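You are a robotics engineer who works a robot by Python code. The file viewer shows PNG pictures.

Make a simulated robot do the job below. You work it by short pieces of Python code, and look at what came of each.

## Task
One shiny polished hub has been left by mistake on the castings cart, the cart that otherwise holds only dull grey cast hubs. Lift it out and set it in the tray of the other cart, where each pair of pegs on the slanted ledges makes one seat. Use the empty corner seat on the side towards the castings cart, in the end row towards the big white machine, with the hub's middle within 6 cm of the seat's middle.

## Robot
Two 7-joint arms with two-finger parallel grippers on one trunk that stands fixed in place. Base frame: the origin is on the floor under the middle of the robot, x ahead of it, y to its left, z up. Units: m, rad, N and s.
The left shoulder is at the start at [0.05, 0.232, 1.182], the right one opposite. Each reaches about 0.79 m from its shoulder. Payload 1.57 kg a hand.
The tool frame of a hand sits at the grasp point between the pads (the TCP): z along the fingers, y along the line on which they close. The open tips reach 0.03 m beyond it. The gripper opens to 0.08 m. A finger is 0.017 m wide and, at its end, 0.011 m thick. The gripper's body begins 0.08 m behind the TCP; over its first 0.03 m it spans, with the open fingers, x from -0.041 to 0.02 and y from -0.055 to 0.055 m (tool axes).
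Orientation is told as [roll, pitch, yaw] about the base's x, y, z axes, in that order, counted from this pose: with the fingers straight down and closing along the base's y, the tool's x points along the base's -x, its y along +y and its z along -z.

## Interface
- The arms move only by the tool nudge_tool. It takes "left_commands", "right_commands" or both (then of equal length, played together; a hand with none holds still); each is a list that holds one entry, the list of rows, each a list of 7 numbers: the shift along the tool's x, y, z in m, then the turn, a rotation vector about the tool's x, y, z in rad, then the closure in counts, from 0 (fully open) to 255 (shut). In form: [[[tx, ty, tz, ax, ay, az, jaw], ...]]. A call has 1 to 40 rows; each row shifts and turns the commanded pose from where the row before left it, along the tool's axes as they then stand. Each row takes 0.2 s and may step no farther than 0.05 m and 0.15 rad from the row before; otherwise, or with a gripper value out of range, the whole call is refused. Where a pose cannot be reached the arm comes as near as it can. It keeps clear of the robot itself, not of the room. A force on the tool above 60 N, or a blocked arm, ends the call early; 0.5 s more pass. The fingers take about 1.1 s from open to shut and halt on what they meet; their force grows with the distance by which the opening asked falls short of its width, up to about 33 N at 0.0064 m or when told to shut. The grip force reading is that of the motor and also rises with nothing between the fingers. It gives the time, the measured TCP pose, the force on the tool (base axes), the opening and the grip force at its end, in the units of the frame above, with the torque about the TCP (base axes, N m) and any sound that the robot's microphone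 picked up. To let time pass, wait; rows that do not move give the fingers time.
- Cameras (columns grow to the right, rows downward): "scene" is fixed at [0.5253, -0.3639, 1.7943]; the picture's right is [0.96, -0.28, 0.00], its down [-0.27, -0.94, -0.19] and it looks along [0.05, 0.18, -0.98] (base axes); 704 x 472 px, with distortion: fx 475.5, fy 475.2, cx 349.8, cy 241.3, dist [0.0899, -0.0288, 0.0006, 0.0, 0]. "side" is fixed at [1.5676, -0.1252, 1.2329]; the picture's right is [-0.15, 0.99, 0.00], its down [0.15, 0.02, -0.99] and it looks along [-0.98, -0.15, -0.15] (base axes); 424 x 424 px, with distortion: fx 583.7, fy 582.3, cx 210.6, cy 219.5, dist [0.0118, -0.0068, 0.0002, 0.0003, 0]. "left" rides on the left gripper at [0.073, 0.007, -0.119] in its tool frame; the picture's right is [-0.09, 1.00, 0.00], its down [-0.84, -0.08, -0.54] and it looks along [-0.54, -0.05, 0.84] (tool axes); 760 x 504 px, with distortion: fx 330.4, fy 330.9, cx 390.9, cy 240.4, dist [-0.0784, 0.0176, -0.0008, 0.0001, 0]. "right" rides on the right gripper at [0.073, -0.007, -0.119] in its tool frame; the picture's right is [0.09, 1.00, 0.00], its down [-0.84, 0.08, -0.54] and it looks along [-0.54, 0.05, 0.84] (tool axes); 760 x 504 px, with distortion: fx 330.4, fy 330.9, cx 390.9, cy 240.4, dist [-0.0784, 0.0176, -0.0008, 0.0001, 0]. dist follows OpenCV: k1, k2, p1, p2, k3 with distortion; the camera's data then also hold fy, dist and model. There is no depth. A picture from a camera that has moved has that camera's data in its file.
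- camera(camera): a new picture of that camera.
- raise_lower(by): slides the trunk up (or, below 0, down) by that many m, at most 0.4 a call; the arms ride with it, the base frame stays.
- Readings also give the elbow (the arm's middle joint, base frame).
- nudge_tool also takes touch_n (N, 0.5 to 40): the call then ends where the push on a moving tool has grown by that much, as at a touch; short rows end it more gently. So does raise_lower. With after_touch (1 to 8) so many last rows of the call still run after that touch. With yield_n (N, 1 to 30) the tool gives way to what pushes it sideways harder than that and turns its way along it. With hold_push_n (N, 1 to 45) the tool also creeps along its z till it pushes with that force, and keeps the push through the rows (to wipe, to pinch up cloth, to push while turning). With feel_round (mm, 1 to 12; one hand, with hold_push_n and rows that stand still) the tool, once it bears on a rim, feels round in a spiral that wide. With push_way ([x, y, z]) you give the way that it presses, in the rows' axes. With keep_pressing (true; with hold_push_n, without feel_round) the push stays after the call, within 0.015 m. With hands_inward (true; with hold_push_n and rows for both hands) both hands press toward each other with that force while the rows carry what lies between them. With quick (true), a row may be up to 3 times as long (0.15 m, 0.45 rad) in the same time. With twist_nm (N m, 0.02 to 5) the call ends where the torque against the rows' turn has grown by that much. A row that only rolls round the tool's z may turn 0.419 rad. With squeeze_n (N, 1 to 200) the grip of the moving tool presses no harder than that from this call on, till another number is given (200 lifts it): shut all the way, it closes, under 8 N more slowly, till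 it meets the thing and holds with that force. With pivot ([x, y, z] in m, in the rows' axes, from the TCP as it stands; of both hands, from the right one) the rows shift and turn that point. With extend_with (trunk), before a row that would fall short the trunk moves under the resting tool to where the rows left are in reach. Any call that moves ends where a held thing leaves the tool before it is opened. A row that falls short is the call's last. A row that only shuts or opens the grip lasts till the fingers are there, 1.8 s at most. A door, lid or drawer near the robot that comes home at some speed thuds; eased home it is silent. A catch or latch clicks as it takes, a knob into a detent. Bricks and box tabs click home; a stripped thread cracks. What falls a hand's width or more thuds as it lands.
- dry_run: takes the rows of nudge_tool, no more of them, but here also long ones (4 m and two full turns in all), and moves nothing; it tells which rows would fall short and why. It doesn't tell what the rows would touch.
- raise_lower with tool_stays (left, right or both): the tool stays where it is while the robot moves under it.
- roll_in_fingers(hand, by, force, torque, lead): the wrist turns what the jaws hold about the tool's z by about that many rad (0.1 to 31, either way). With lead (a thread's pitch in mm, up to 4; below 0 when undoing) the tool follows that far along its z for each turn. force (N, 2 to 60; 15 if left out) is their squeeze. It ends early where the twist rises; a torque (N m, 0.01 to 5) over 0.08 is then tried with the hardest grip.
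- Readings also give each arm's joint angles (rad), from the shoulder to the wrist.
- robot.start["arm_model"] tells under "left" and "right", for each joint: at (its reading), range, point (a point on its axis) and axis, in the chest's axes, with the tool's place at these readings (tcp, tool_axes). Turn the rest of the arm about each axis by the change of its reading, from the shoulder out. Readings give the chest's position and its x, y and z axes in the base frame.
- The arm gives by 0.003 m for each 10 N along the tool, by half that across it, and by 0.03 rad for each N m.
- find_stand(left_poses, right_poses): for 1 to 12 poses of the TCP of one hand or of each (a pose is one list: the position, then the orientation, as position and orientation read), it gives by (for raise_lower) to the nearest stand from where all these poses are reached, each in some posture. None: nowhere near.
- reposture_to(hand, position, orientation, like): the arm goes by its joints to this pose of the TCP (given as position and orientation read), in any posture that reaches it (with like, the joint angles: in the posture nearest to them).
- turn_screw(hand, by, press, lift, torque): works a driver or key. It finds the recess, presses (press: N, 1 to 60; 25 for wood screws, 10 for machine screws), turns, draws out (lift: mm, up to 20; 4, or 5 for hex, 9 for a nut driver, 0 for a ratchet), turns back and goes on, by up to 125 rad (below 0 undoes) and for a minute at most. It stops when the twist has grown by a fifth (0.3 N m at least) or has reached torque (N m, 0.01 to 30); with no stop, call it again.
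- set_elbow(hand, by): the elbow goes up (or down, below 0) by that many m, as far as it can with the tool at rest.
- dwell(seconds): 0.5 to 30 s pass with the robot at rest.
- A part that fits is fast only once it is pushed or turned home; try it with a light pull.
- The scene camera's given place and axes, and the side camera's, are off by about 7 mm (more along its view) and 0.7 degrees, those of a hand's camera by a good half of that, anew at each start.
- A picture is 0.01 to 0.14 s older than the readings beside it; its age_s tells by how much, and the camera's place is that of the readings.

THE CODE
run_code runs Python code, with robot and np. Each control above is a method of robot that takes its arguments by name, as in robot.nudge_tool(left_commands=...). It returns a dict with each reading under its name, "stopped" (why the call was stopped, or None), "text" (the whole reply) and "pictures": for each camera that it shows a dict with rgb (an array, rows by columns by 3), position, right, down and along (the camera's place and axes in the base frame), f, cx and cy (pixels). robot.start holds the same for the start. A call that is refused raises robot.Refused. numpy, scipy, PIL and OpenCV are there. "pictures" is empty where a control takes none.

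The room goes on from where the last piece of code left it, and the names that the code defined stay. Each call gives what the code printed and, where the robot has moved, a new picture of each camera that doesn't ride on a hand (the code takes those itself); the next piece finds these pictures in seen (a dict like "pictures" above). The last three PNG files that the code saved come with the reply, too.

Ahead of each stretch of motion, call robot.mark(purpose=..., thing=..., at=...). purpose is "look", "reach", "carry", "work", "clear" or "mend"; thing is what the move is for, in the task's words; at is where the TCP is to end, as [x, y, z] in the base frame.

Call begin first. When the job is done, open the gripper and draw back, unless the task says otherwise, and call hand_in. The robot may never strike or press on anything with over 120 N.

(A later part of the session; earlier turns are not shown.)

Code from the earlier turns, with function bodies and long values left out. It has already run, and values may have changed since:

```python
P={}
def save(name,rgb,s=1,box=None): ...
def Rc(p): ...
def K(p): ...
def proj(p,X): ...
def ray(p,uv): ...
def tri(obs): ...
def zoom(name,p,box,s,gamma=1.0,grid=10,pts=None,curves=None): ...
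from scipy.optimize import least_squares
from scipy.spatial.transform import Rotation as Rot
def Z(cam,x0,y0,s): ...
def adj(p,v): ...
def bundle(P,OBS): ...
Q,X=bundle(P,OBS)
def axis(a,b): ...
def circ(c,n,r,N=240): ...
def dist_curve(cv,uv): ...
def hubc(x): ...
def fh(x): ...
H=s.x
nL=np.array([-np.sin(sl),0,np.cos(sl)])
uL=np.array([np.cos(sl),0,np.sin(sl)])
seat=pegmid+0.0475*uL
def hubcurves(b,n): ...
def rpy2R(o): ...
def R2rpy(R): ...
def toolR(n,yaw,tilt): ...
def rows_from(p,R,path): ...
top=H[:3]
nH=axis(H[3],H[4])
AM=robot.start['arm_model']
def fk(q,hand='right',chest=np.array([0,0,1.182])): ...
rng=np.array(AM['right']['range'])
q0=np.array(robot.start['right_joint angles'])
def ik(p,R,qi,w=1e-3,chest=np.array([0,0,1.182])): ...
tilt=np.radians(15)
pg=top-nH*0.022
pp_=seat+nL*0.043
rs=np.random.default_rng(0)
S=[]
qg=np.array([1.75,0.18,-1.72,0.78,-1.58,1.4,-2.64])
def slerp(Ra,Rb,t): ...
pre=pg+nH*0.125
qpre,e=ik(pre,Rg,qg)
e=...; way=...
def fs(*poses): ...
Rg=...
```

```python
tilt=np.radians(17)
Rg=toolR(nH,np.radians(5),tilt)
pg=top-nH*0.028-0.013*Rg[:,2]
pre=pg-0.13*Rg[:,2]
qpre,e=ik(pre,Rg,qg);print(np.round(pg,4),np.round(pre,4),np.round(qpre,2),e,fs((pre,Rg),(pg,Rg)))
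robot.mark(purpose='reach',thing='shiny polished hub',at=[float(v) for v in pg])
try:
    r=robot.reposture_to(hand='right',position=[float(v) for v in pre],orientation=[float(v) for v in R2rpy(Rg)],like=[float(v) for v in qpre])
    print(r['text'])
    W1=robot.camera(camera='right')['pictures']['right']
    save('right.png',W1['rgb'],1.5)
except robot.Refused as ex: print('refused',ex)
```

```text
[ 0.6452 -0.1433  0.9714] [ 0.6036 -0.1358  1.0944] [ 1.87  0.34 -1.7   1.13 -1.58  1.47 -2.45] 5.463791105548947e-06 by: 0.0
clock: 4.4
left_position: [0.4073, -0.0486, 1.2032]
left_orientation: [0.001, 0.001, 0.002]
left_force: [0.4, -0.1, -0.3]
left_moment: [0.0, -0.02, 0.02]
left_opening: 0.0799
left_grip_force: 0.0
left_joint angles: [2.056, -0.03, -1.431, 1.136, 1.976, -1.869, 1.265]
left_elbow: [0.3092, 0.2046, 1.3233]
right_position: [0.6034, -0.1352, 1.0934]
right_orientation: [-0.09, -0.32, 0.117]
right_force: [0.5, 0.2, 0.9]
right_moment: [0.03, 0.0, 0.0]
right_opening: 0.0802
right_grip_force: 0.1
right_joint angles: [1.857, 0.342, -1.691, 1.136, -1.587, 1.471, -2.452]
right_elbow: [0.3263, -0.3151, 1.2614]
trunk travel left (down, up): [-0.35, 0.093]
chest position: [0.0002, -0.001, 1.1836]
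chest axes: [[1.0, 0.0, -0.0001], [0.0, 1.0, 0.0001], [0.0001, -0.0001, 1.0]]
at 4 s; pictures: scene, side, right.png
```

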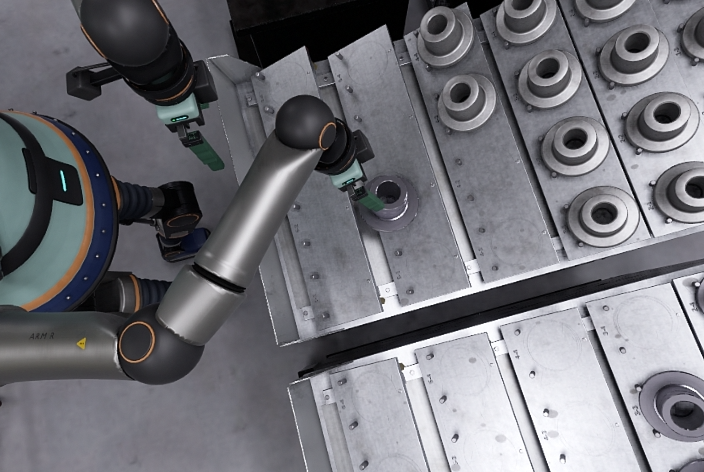

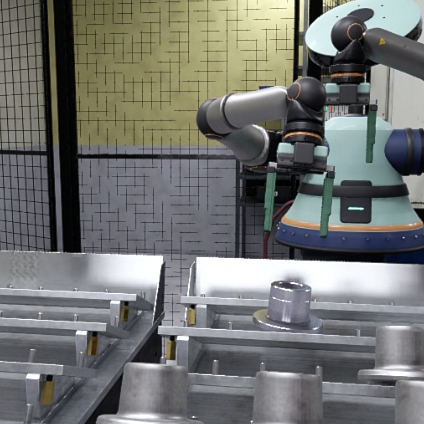

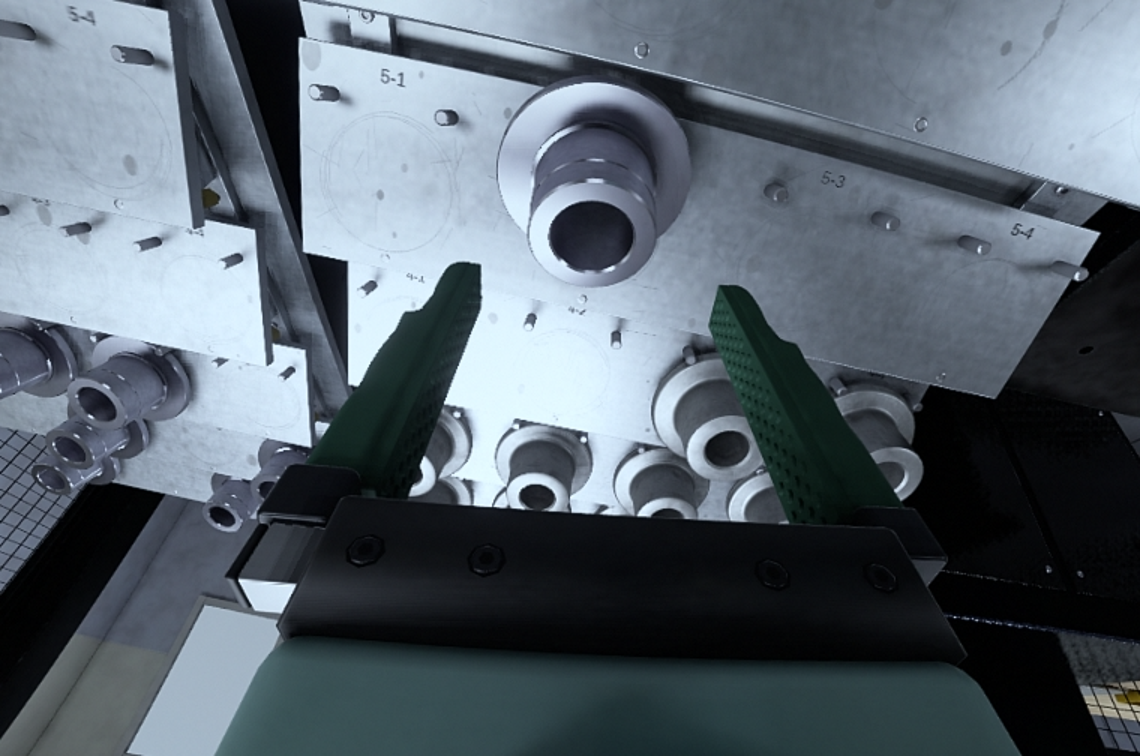

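```python
fr=[robot.camera(camera='right')['pictures']['right'] for i in range(4)]
W1=dict(fr[0]);W1['rgb']=np.mean([f['rgb'].astype(float) for f in fr],0)
def camfix(W):
    # same mount error as found for the right camera at the start
    Ra=Rc(P['right']).T; Rb=Rc(W).T
    dp=Ra.T@(Q['right']['position']-P['right']['position']); dR=Ra.T@Rc(Q['right']).T
    q=dict(W); q['position']=W['position']+Rb@dp; M=Rb@dR
    q['right'],q['down'],q['along']=M[:,0],M[:,1],M[:,2]; return q
W1c=camfix(W1)
C=hubc(H)
zoom('a.png',W1c,(310,20,490,220),6,curves=[proj(W1c,v) for v in C.values()],pts=proj(W1c,np.array([X['L6s2']])))
zoom('b.png',W1c,(0,300,260,504),4,gamma=.7)
print(ray(W1c,(130,450)),W1c['position'])
pt=np.array(r['right_position']);Rt=rpy2R(r['right_orientation'])
tips=[pt+Rt@[sx*.0085,sy*.04,.03] for sx in(-1,1) for sy in(-1,1)]
zoom('c.png',W1c,(180,10,620,260),3,pts=np.r_[proj(W1c,np.array(tips)),proj(W1c,np.array([X[k] for k in('L5p1','L5p2','L6s2','L6s3','L5c')]))])
```

```text
[ 0.9048907  -0.42564107 -0.00157802] [ 0.49511343 -0.1472346   1.1898924 ]
at 4 s; pictures: a.png, b.png, c.png
```

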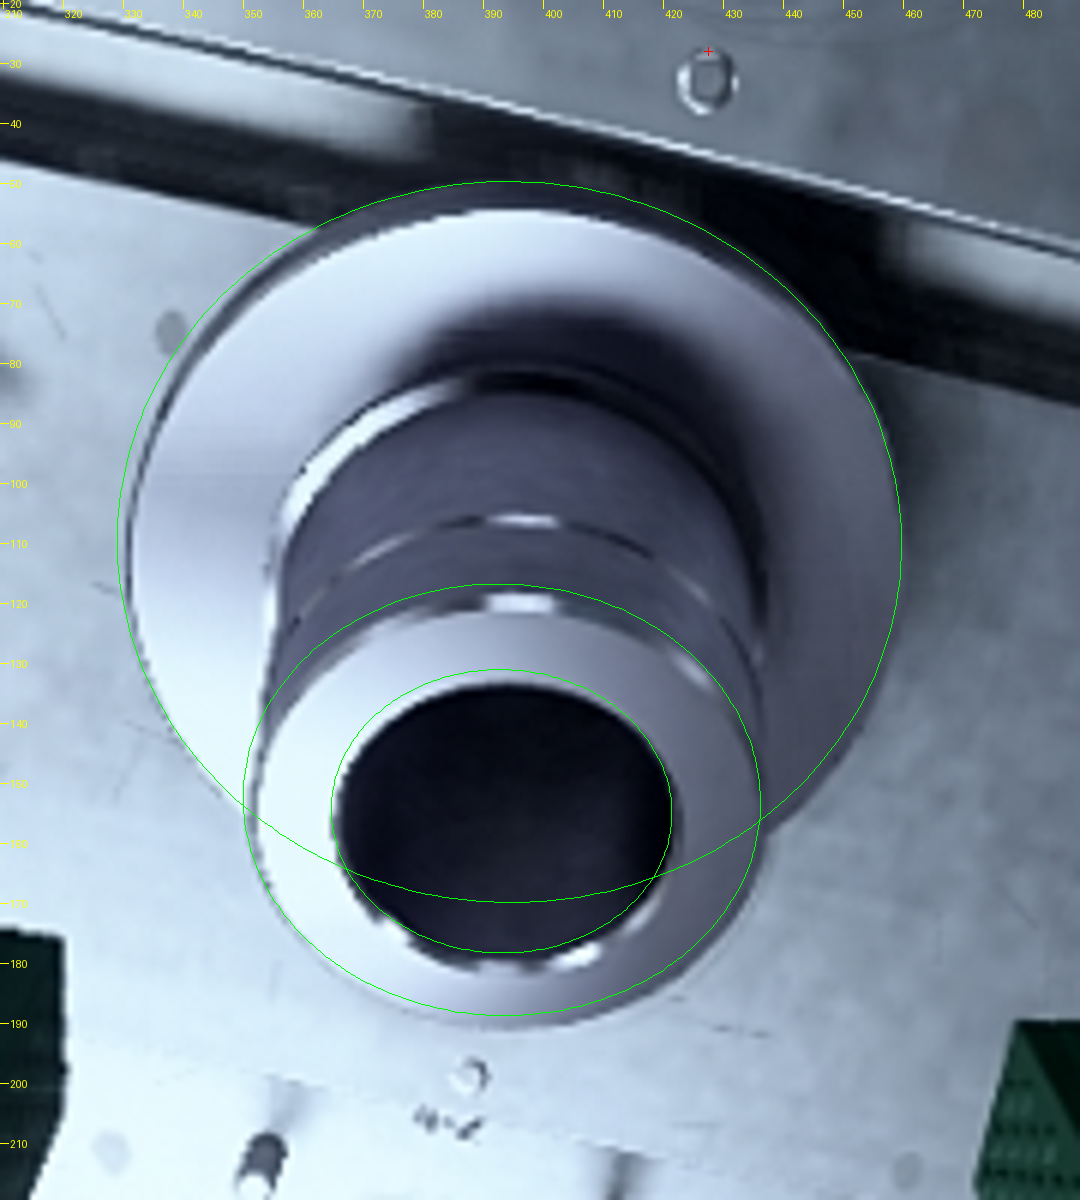

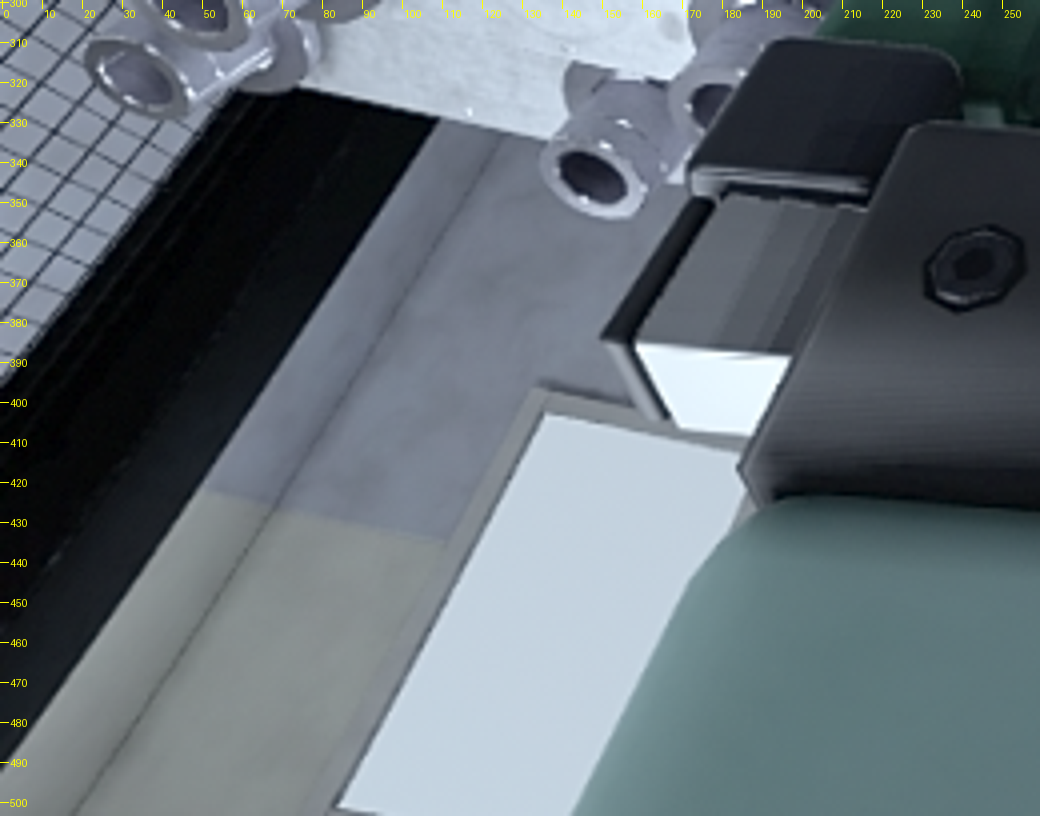

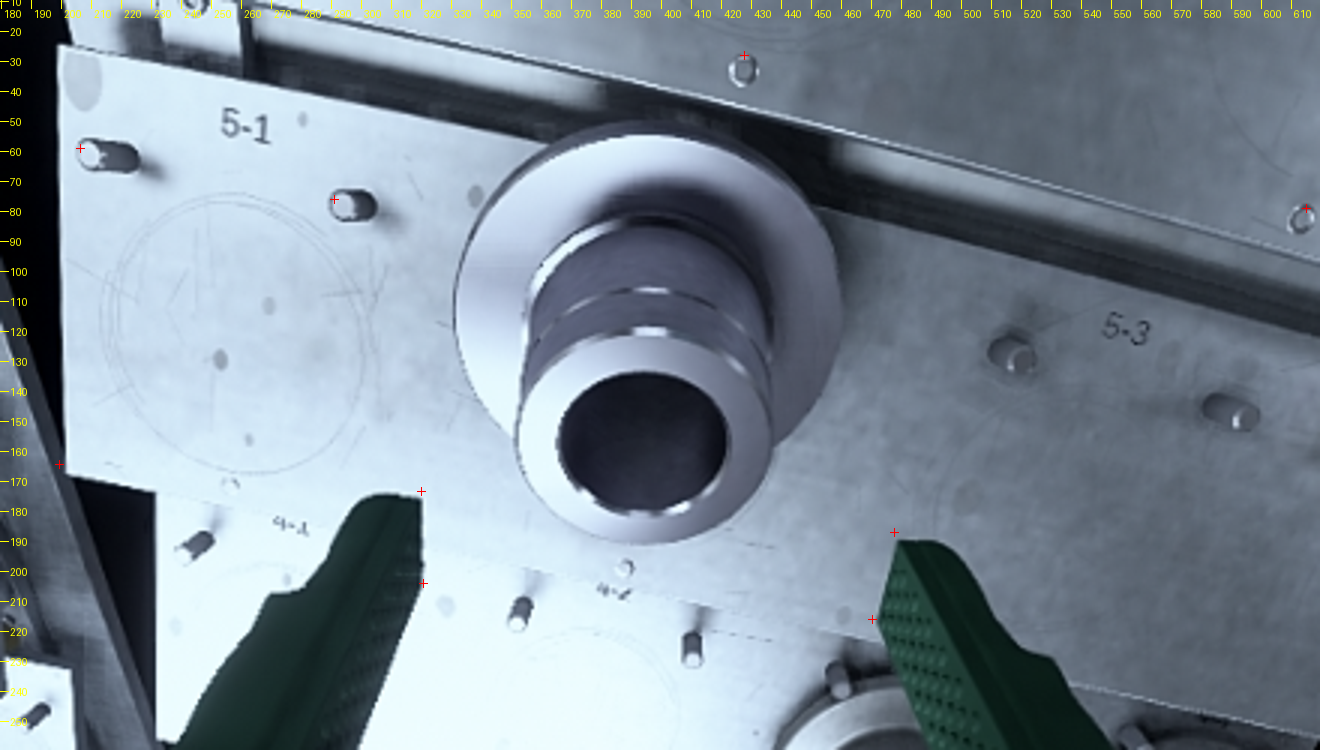

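```python
def ease(n):
    t=np.arange(1,n+1)/n; return t*t*(3-2*t)
def line(p,R,p1,R1,n,j): return [(p+(p1-p)*t,slerp(R,R1,t),j) for t in ease(n)]
def brief(r):
    print('stopped',r['stopped'],'| t',r['clock'])
    for k in ['right_position','right_orientation','right_force','right_moment','right_opening','right_grip_force','right_joint angles','right_elbow','chest position']: print(' ',k,r[k])
    extra=[l for l in r['text'].split('\n') if not l.startswith(('left_','right_','chest','clock','trunk'))]
    print(extra)
pg2=pg+np.array([0.001,0.0003,0.0])
pc,Rcmd=pre.copy(),Rg.copy()
rows=rows_from(pc,Rcmd,line(pc,Rcmd,pg2,Rg,8,0))
d=robot.dry_run(right_commands=[rows])['text'];print(d)
if 'fall short' not in d or 'no row' in d.lower():
    r=robot.nudge_tool(right_commands=[rows]);brief(r);pc=pg2.copy()
    W2=robot.camera(camera='right')['pictures']['right'];save('right.png',W2['rgb'],1.5)
    zoom('a.png',robot.camera(camera='side')['pictures']['side'],(230,220,350,350),8)
print(np.round(pg2,4),np.round(R2rpy(Rg),3))
```

```text
every row is in reach
stopped None | t 6.4
  right_position [0.6459, -0.1441, 0.9711]
  right_orientation [-0.091, -0.318, 0.116]
  right_force [0.1, 0.3, 0.2]
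  right_moment [-0.02, 0.02, 0.01]
  right_opening 0.0802
  right_grip_force 0.1
  right_joint angles [1.623, 0.251, -1.751, 0.904, -1.676, 1.25, -2.55]
  right_elbow [0.3376, -0.2872, 1.1971]
  chest position [0.0002, -0.0009, 1.1836]
["right joints allow a turn about the tool's z of: [5.585, -0.349]"]
[ 0.6462 -0.143   0.9714] [-0.094 -0.318  0.115]
at 6 s; pictures: scene, side, right.png, a.png
```

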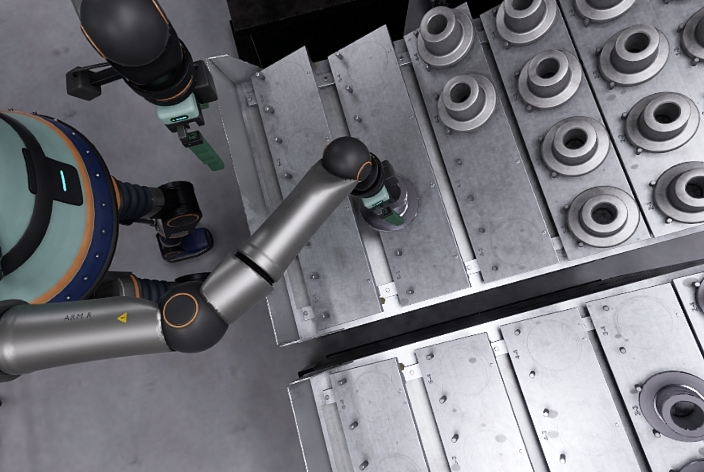

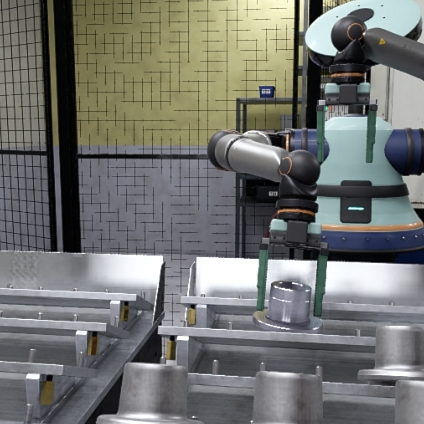

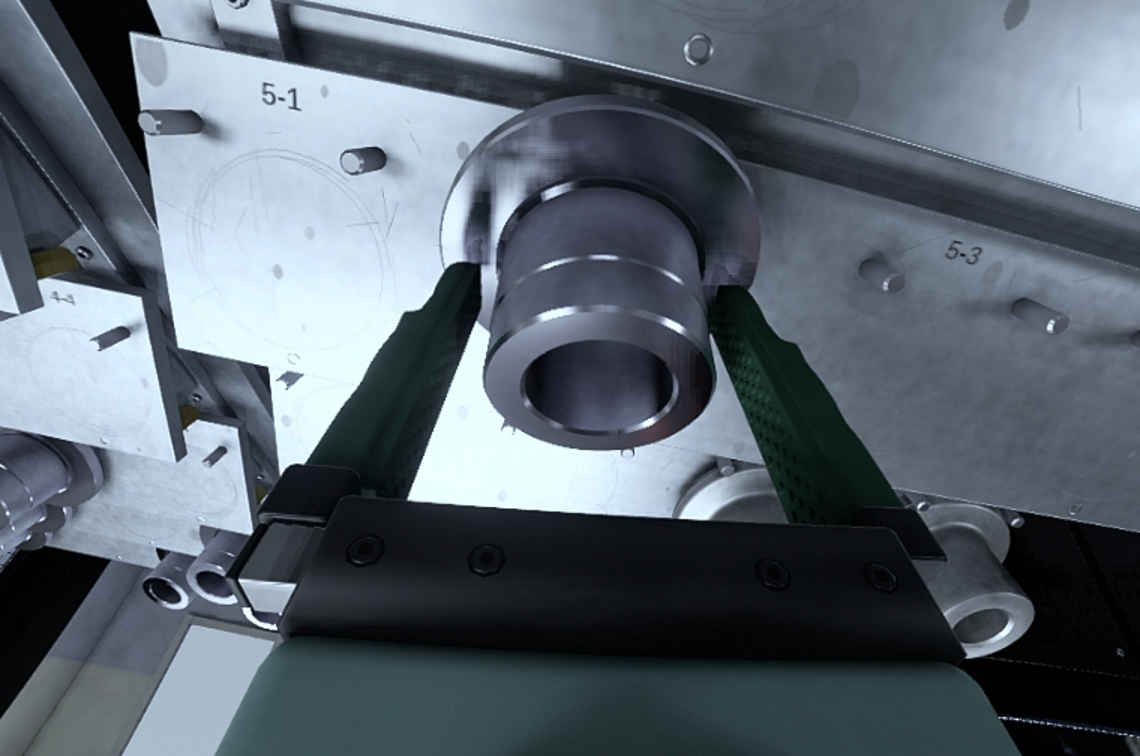

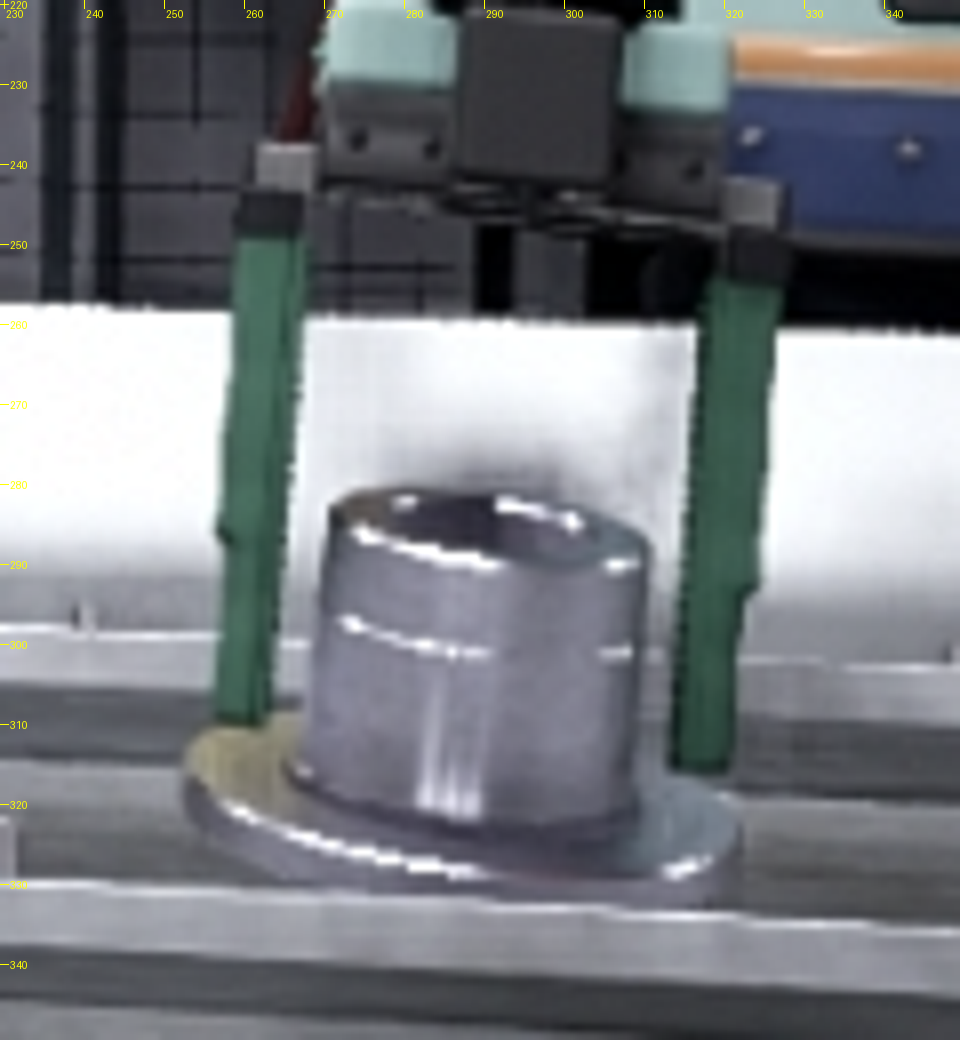

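```python
r=robot.nudge_tool(right_commands=[[[0,0,0,0,0,0,255]]]);brief(r)
W3=robot.camera(camera='right')['pictures']['right'];save('right.png',W3['rgb'],1.5)
r3=r
```

```text
stopped None | t 7.4
  right_position [0.646, -0.1445, 0.9712]
  right_orientation [-0.091, -0.318, 0.116]
  right_force [0.4, 0.1, 0.2]
  right_moment [0.0, -0.04, -0.01]
  right_opening 0.0664
  right_grip_force 32.6
  right_joint angles [1.623, 0.251, -1.751, 0.904, -1.677, 1.25, -2.55]
  right_elbow [0.3376, -0.2872, 1.1971]
  chest position [0.0001, -0.0009, 1.1836]
["right joints allow a turn about the tool's z of: [5.585, -0.349]"]
at 7 s; pictures: scene, side, right.png
```

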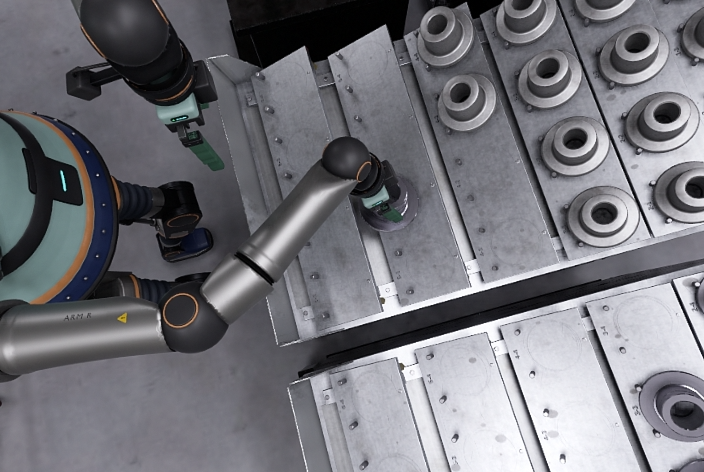

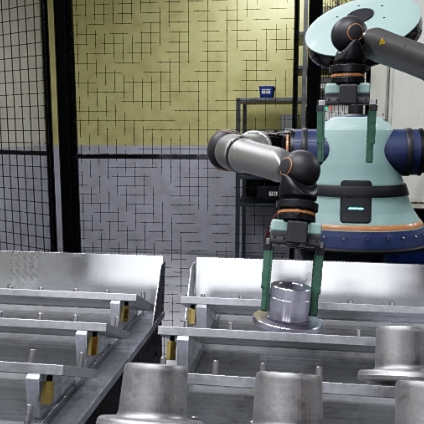

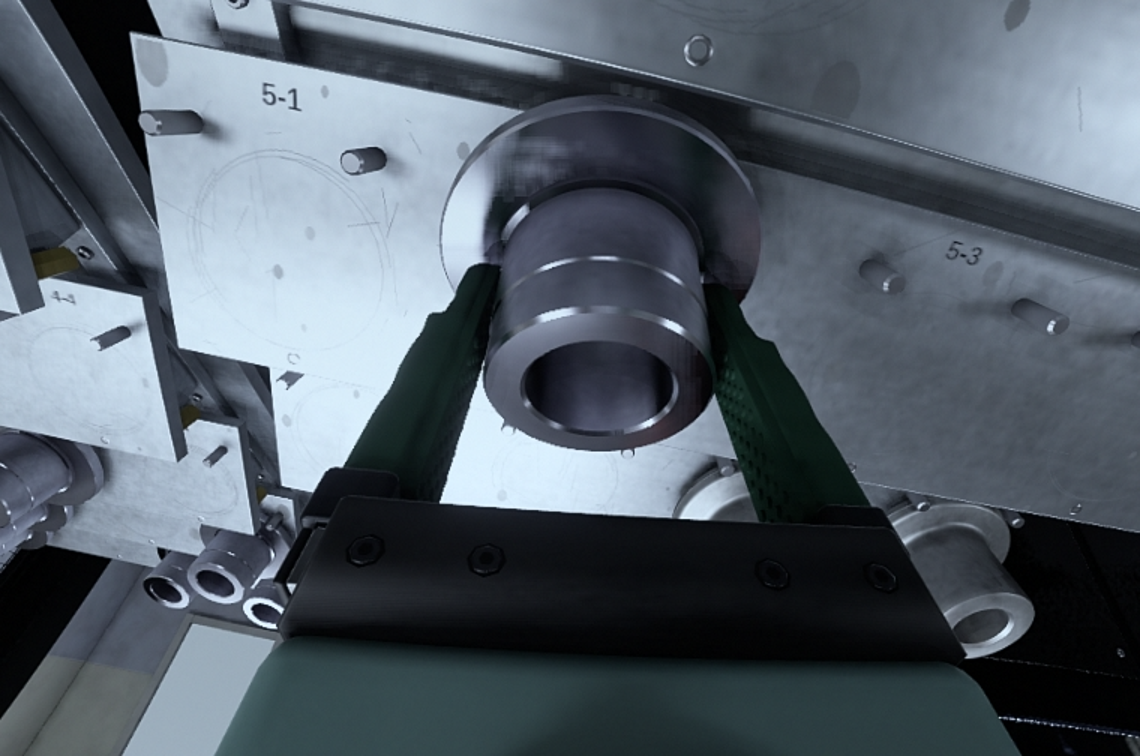

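```python
# hub in the tool frame
pt=np.array(r3['right_position']);Rt=rpy2R(r3['right_orientation'])
top_t=Rt.T@(top+[0.001,0,-0.0005]-pt); n_t=Rt.T@nH; top_t[1]=0; n_t[1]=0; n_t/=np.linalg.norm(n_t)
print(top_t,n_t)
Rp=toolR(nL,np.radians(0),np.arccos(-n_t[2]))
pseat=seat+nL*0.0652-Rp@top_t
robot.mark(purpose='carry',thing='shiny polished hub',at=[float(v) for v in pseat])
p1=pc+np.array([-0.004,-0.002,0.06])
rows=rows_from(pc,Rcmd,line(pc,Rcmd,p1,Rcmd,6,255))
d=robot.dry_run(right_commands=[rows])['text'];print(d)
if d.startswith('every row'):
    r=robot.nudge_tool(right_commands=[rows]);brief(r);pc=p1.copy();r4=r
    W4=robot.camera(camera='right')['pictures']['right'];save('right.png',W4['rgb'],1.5)
    zoom('a.png',robot.camera(camera='side')['pictures']['side'],(230,200,350,330),8)
print(np.round(pc,4),np.round(pseat,4))
```

```text
[-0.0084036   0.         -0.01351354] [-0.29274431  0.         -0.95619076]
every row is in reach
stopped None | t 9.7
  right_position [0.6414, -0.1449, 1.031]
  right_orientation [-0.087, -0.311, 0.115]
  right_force [-0.4, 0.6, -17.2]
  right_moment [0.06, 0.08, -0.02]
  right_opening 0.0663
  right_grip_force 32.7
  right_joint angles [1.724, 0.269, -1.714, 0.93, -1.634, 1.36, -2.566]
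  right_elbow [0.3376, -0.2926, 1.226]
  chest position [0.002, -0.0004, 1.1828]
["right joints allow a turn about the tool's z of: [5.585, -0.349]"]
[ 0.6422 -0.145   1.0314] [ 0.5034 -0.4728  0.9617]
at 10 s; pictures: scene, side, right.png, a.png
```

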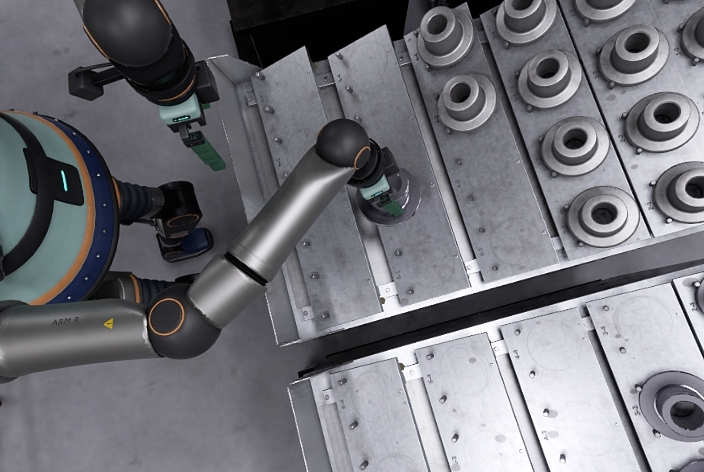

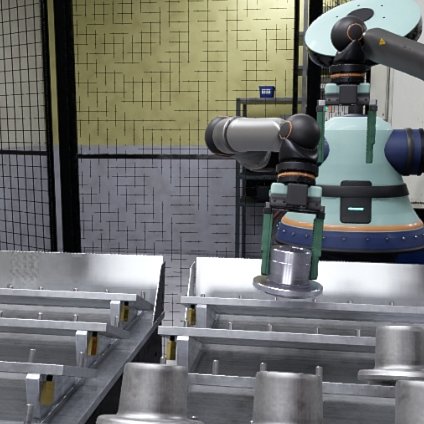

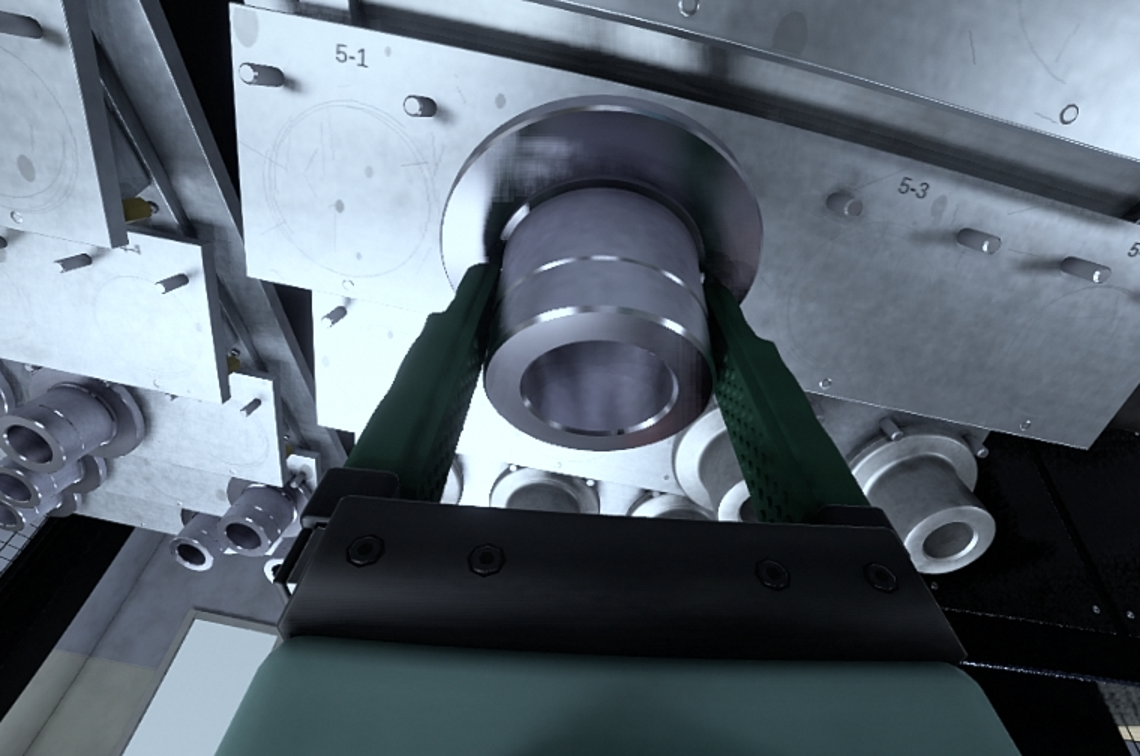

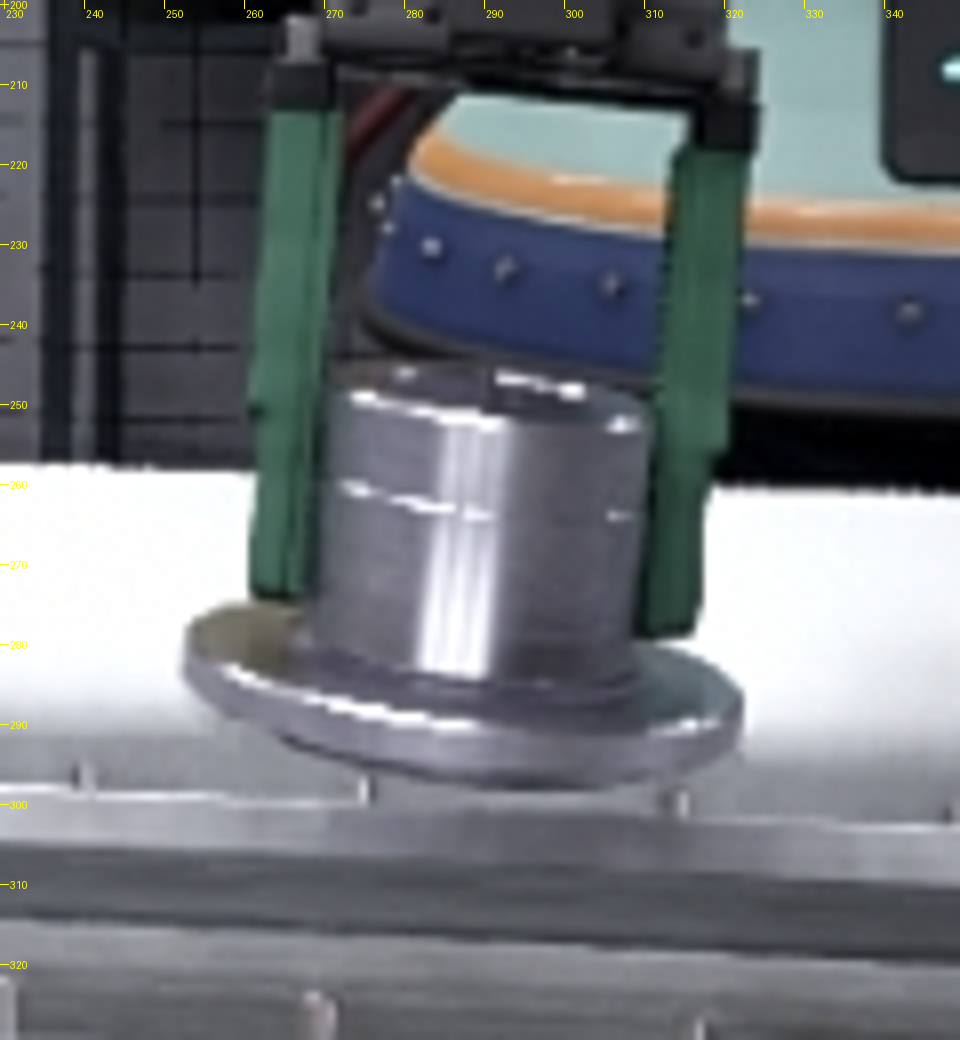

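```python
rel=np.arccos(-n_t[2])
Rp=toolR(nL,np.radians(-10),rel)
print('hub axis at place',Rp@n_t,nL)
pseat=seat+nL*0.0652-Rp@top_t
pE=pseat+nL*0.036+uL*0.005
def bez(a,b,c,d,t): return (1-t)**3*a+3*(1-t)**2*t*b+3*(1-t)*t*t*c+t**3*d
Bc=[pc,pc+np.array([-0.02,-0.08,0.03]),pE+np.array([0.01,0.0,0.09]),pE]
tt=np.linspace(0,1,400);pts=np.array([bez(*Bc,t) for t in tt]);sarc=np.r_[0,np.cumsum(np.linalg.norm(np.diff(pts,axis=0),axis=1))]
N=20;path=[]
for e in ease(N):
    t=np.interp(e*sarc[-1],sarc,tt);path.append((bez(*Bc,t),slerp(Rcmd,Rp,min(1,e/0.92)),255))
for p,R,j in path[::2]+path[-1:]:
    b=p+R@(top_t-n_t*.0652);cc=circ(b,R@n_t,.056);print(np.round(p,3),'lowest',np.round(cc[cc[:,2].argmin()],3),'cam',np.round(p+R@[.087,-.007,-.111],3))
rows=rows_from(pc,Rcmd,path)
fin=rows_from(pE,Rp,[(pseat-nL*.003,Rp,255)])
d=robot.dry_run(right_commands=[rows+fin])['text'];print(d)
robot.mark(purpose='carry',thing='shiny polished hub',at=[float(v) for v in pseat])
if d.startswith('every row'):
    r=robot.nudge_tool(right_commands=[rows]);brief(r);pc=pE.copy();Rcmd=Rp.copy();r5=r
    W5=robot.camera(camera='right')['pictures']['right'];save('right.png',W5['rgb'],1.5)
    zoom('a.png',robot.camera(camera='side')['pictures']['side'],(50,190,200,330),7)
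print(np.round(pc,4),np.round(R2rpy(Rcmd),3))
```

```text
hub axis at place [-4.06736643e-01 -1.70695772e-17  9.13545458e-01] [-0.40673664  0.          0.91354546]
[ 0.642 -0.148  1.032] lowest [ 0.628 -0.099  0.978] cam [ 0.524 -0.157  1.11 ]
[ 0.636 -0.167  1.038] lowest [ 0.611 -0.125  0.984] cam [ 0.517 -0.176  1.114]
[ 0.623 -0.201  1.046] lowest [ 0.587 -0.172  0.991] cam [ 0.501 -0.208  1.116]
[ 0.605 -0.245  1.053] lowest [ 0.564 -0.23   0.996] cam [ 0.479 -0.25   1.117]
[ 0.583 -0.296  1.058] lowest [ 0.544 -0.289  0.999] cam [ 0.453 -0.298  1.113]
[ 0.559 -0.349  1.059] lowest [ 0.522 -0.347  0.997] cam [ 0.426 -0.347  1.105]
[ 0.535 -0.399  1.053] lowest [ 0.502 -0.398  0.989] cam [ 0.399 -0.393  1.092]
[ 0.513 -0.441  1.04 ] lowest [ 0.484 -0.441  0.975] cam [ 0.376 -0.432  1.072]
[ 0.499 -0.466  1.019] lowest [ 0.471 -0.466  0.952] cam [ 0.361 -0.455  1.045]
[ 0.494 -0.472  0.999] lowest [ 0.467 -0.472  0.933] cam [ 0.356 -0.461  1.026]
[ 0.493 -0.472  0.997] lowest [ 0.466 -0.472  0.93 ] cam [ 0.355 -0.461  1.023]
every row is in reach
stopped None | t 14.7
  right_position [0.4944, -0.473, 0.9978]
  right_orientation [0.086, -0.7, -0.204]
  right_force [0.1, -0.1, -18.5]
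  right_moment [0.06, 0.25, -0.04]
  right_opening 0.0663
  right_grip_force 32.6
  right_joint angles [1.719, 1.541, -1.787, 1.834, -1.899, 0.857, -2.546]
  right_elbow [0.0768, -0.5267, 1.1789]
  chest position [0.0011, -0.0011, 1.1787]
["right joints allow a turn about the tool's z of: [5.411, -0.349]"]
[ 0.4934 -0.4722  0.9966] [ 0.085 -0.709 -0.202]
at 15 s; pictures: scene, side, right.png, a.png
```

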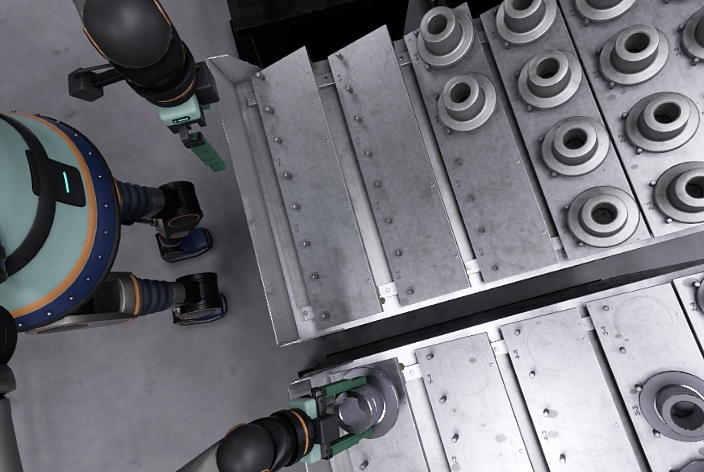

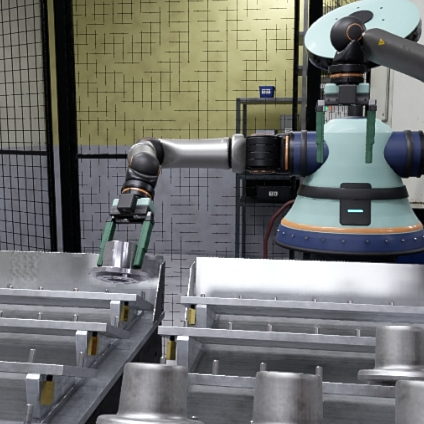

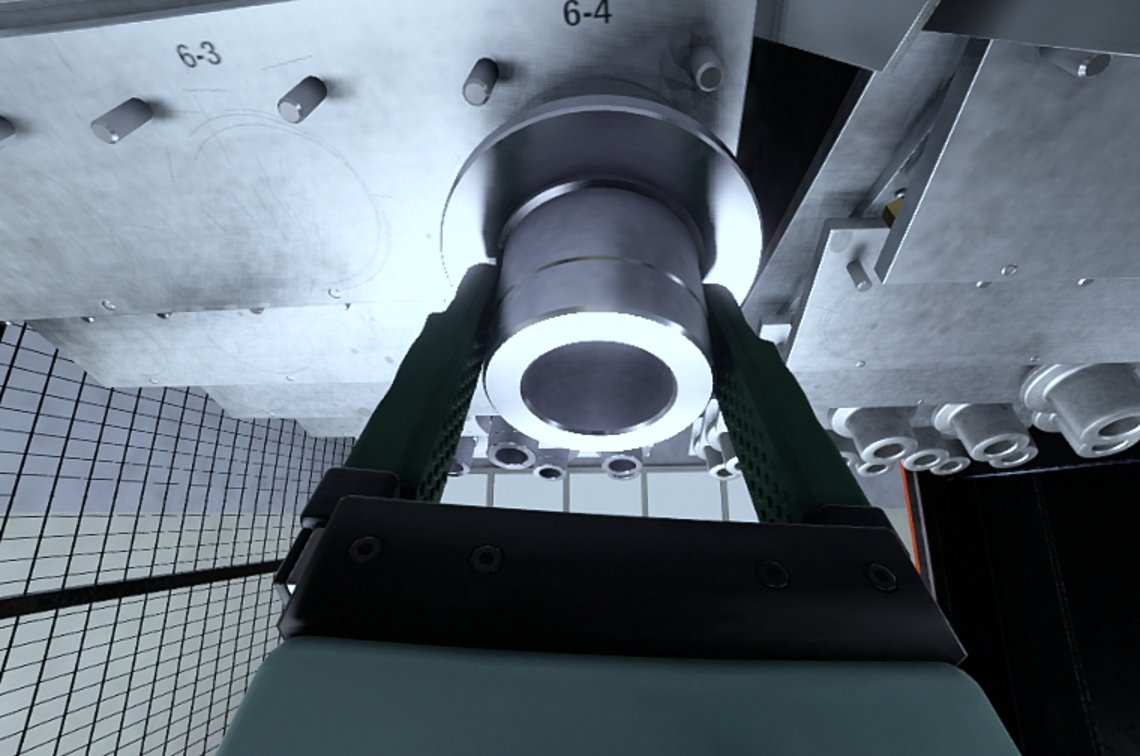

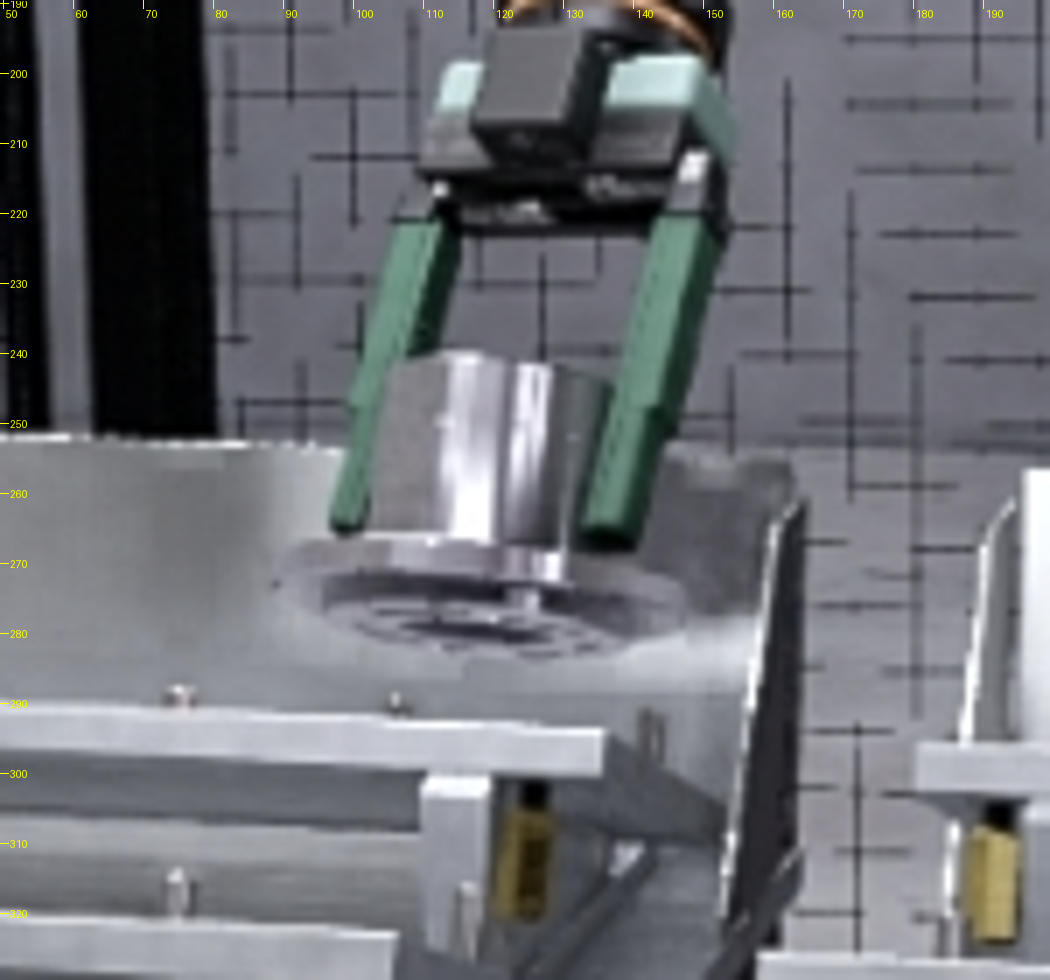

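```python
fr=[robot.camera(camera='right')['pictures']['right'] for i in range(4)]
W5=dict(fr[0]);W5['rgb']=np.mean([f['rgb'].astype(float) for f in fr],0);W5c=camfix(W5)
pt=np.array(r5['right_position']);Rt=rpy2R(r5['right_orientation'])
tp=pt+Rt@top_t;nn=Rt@n_t
cvs=[circ(tp,nn,.0212),circ(tp,nn,.0322),circ(tp-nn*.0547,nn,.056),circ(tp-nn*.0652,nn,.056)]
zoom('a.png',W5c,(170,0,530,320),4,curves=[proj(W5c,v) for v in cvs],pts=proj(W5c,np.array([X[k] for k in('R6p8','R6p7','R6p6','R6p8b','R6p7b','R6p6b','R6s3')])))
fr=[robot.camera(camera='side')['pictures']['side']['rgb'].astype(float) for i in range(4)]
S5=dict(Q['side']);S5['rgb']=np.mean(fr,0)
zoom('b.png',S5,(75,230,165,300),12,curves=[proj(S5,v) for v in cvs[2:]+[circ(tp-nn*.072,nn,.042)]])
print(nn,np.degrees(np.arccos(nn@nL)))
```

```text
[-0.39837084 -0.00145612  0.91722328] 0.5302070695480272
at 15 s; pictures: a.png, b.png
```

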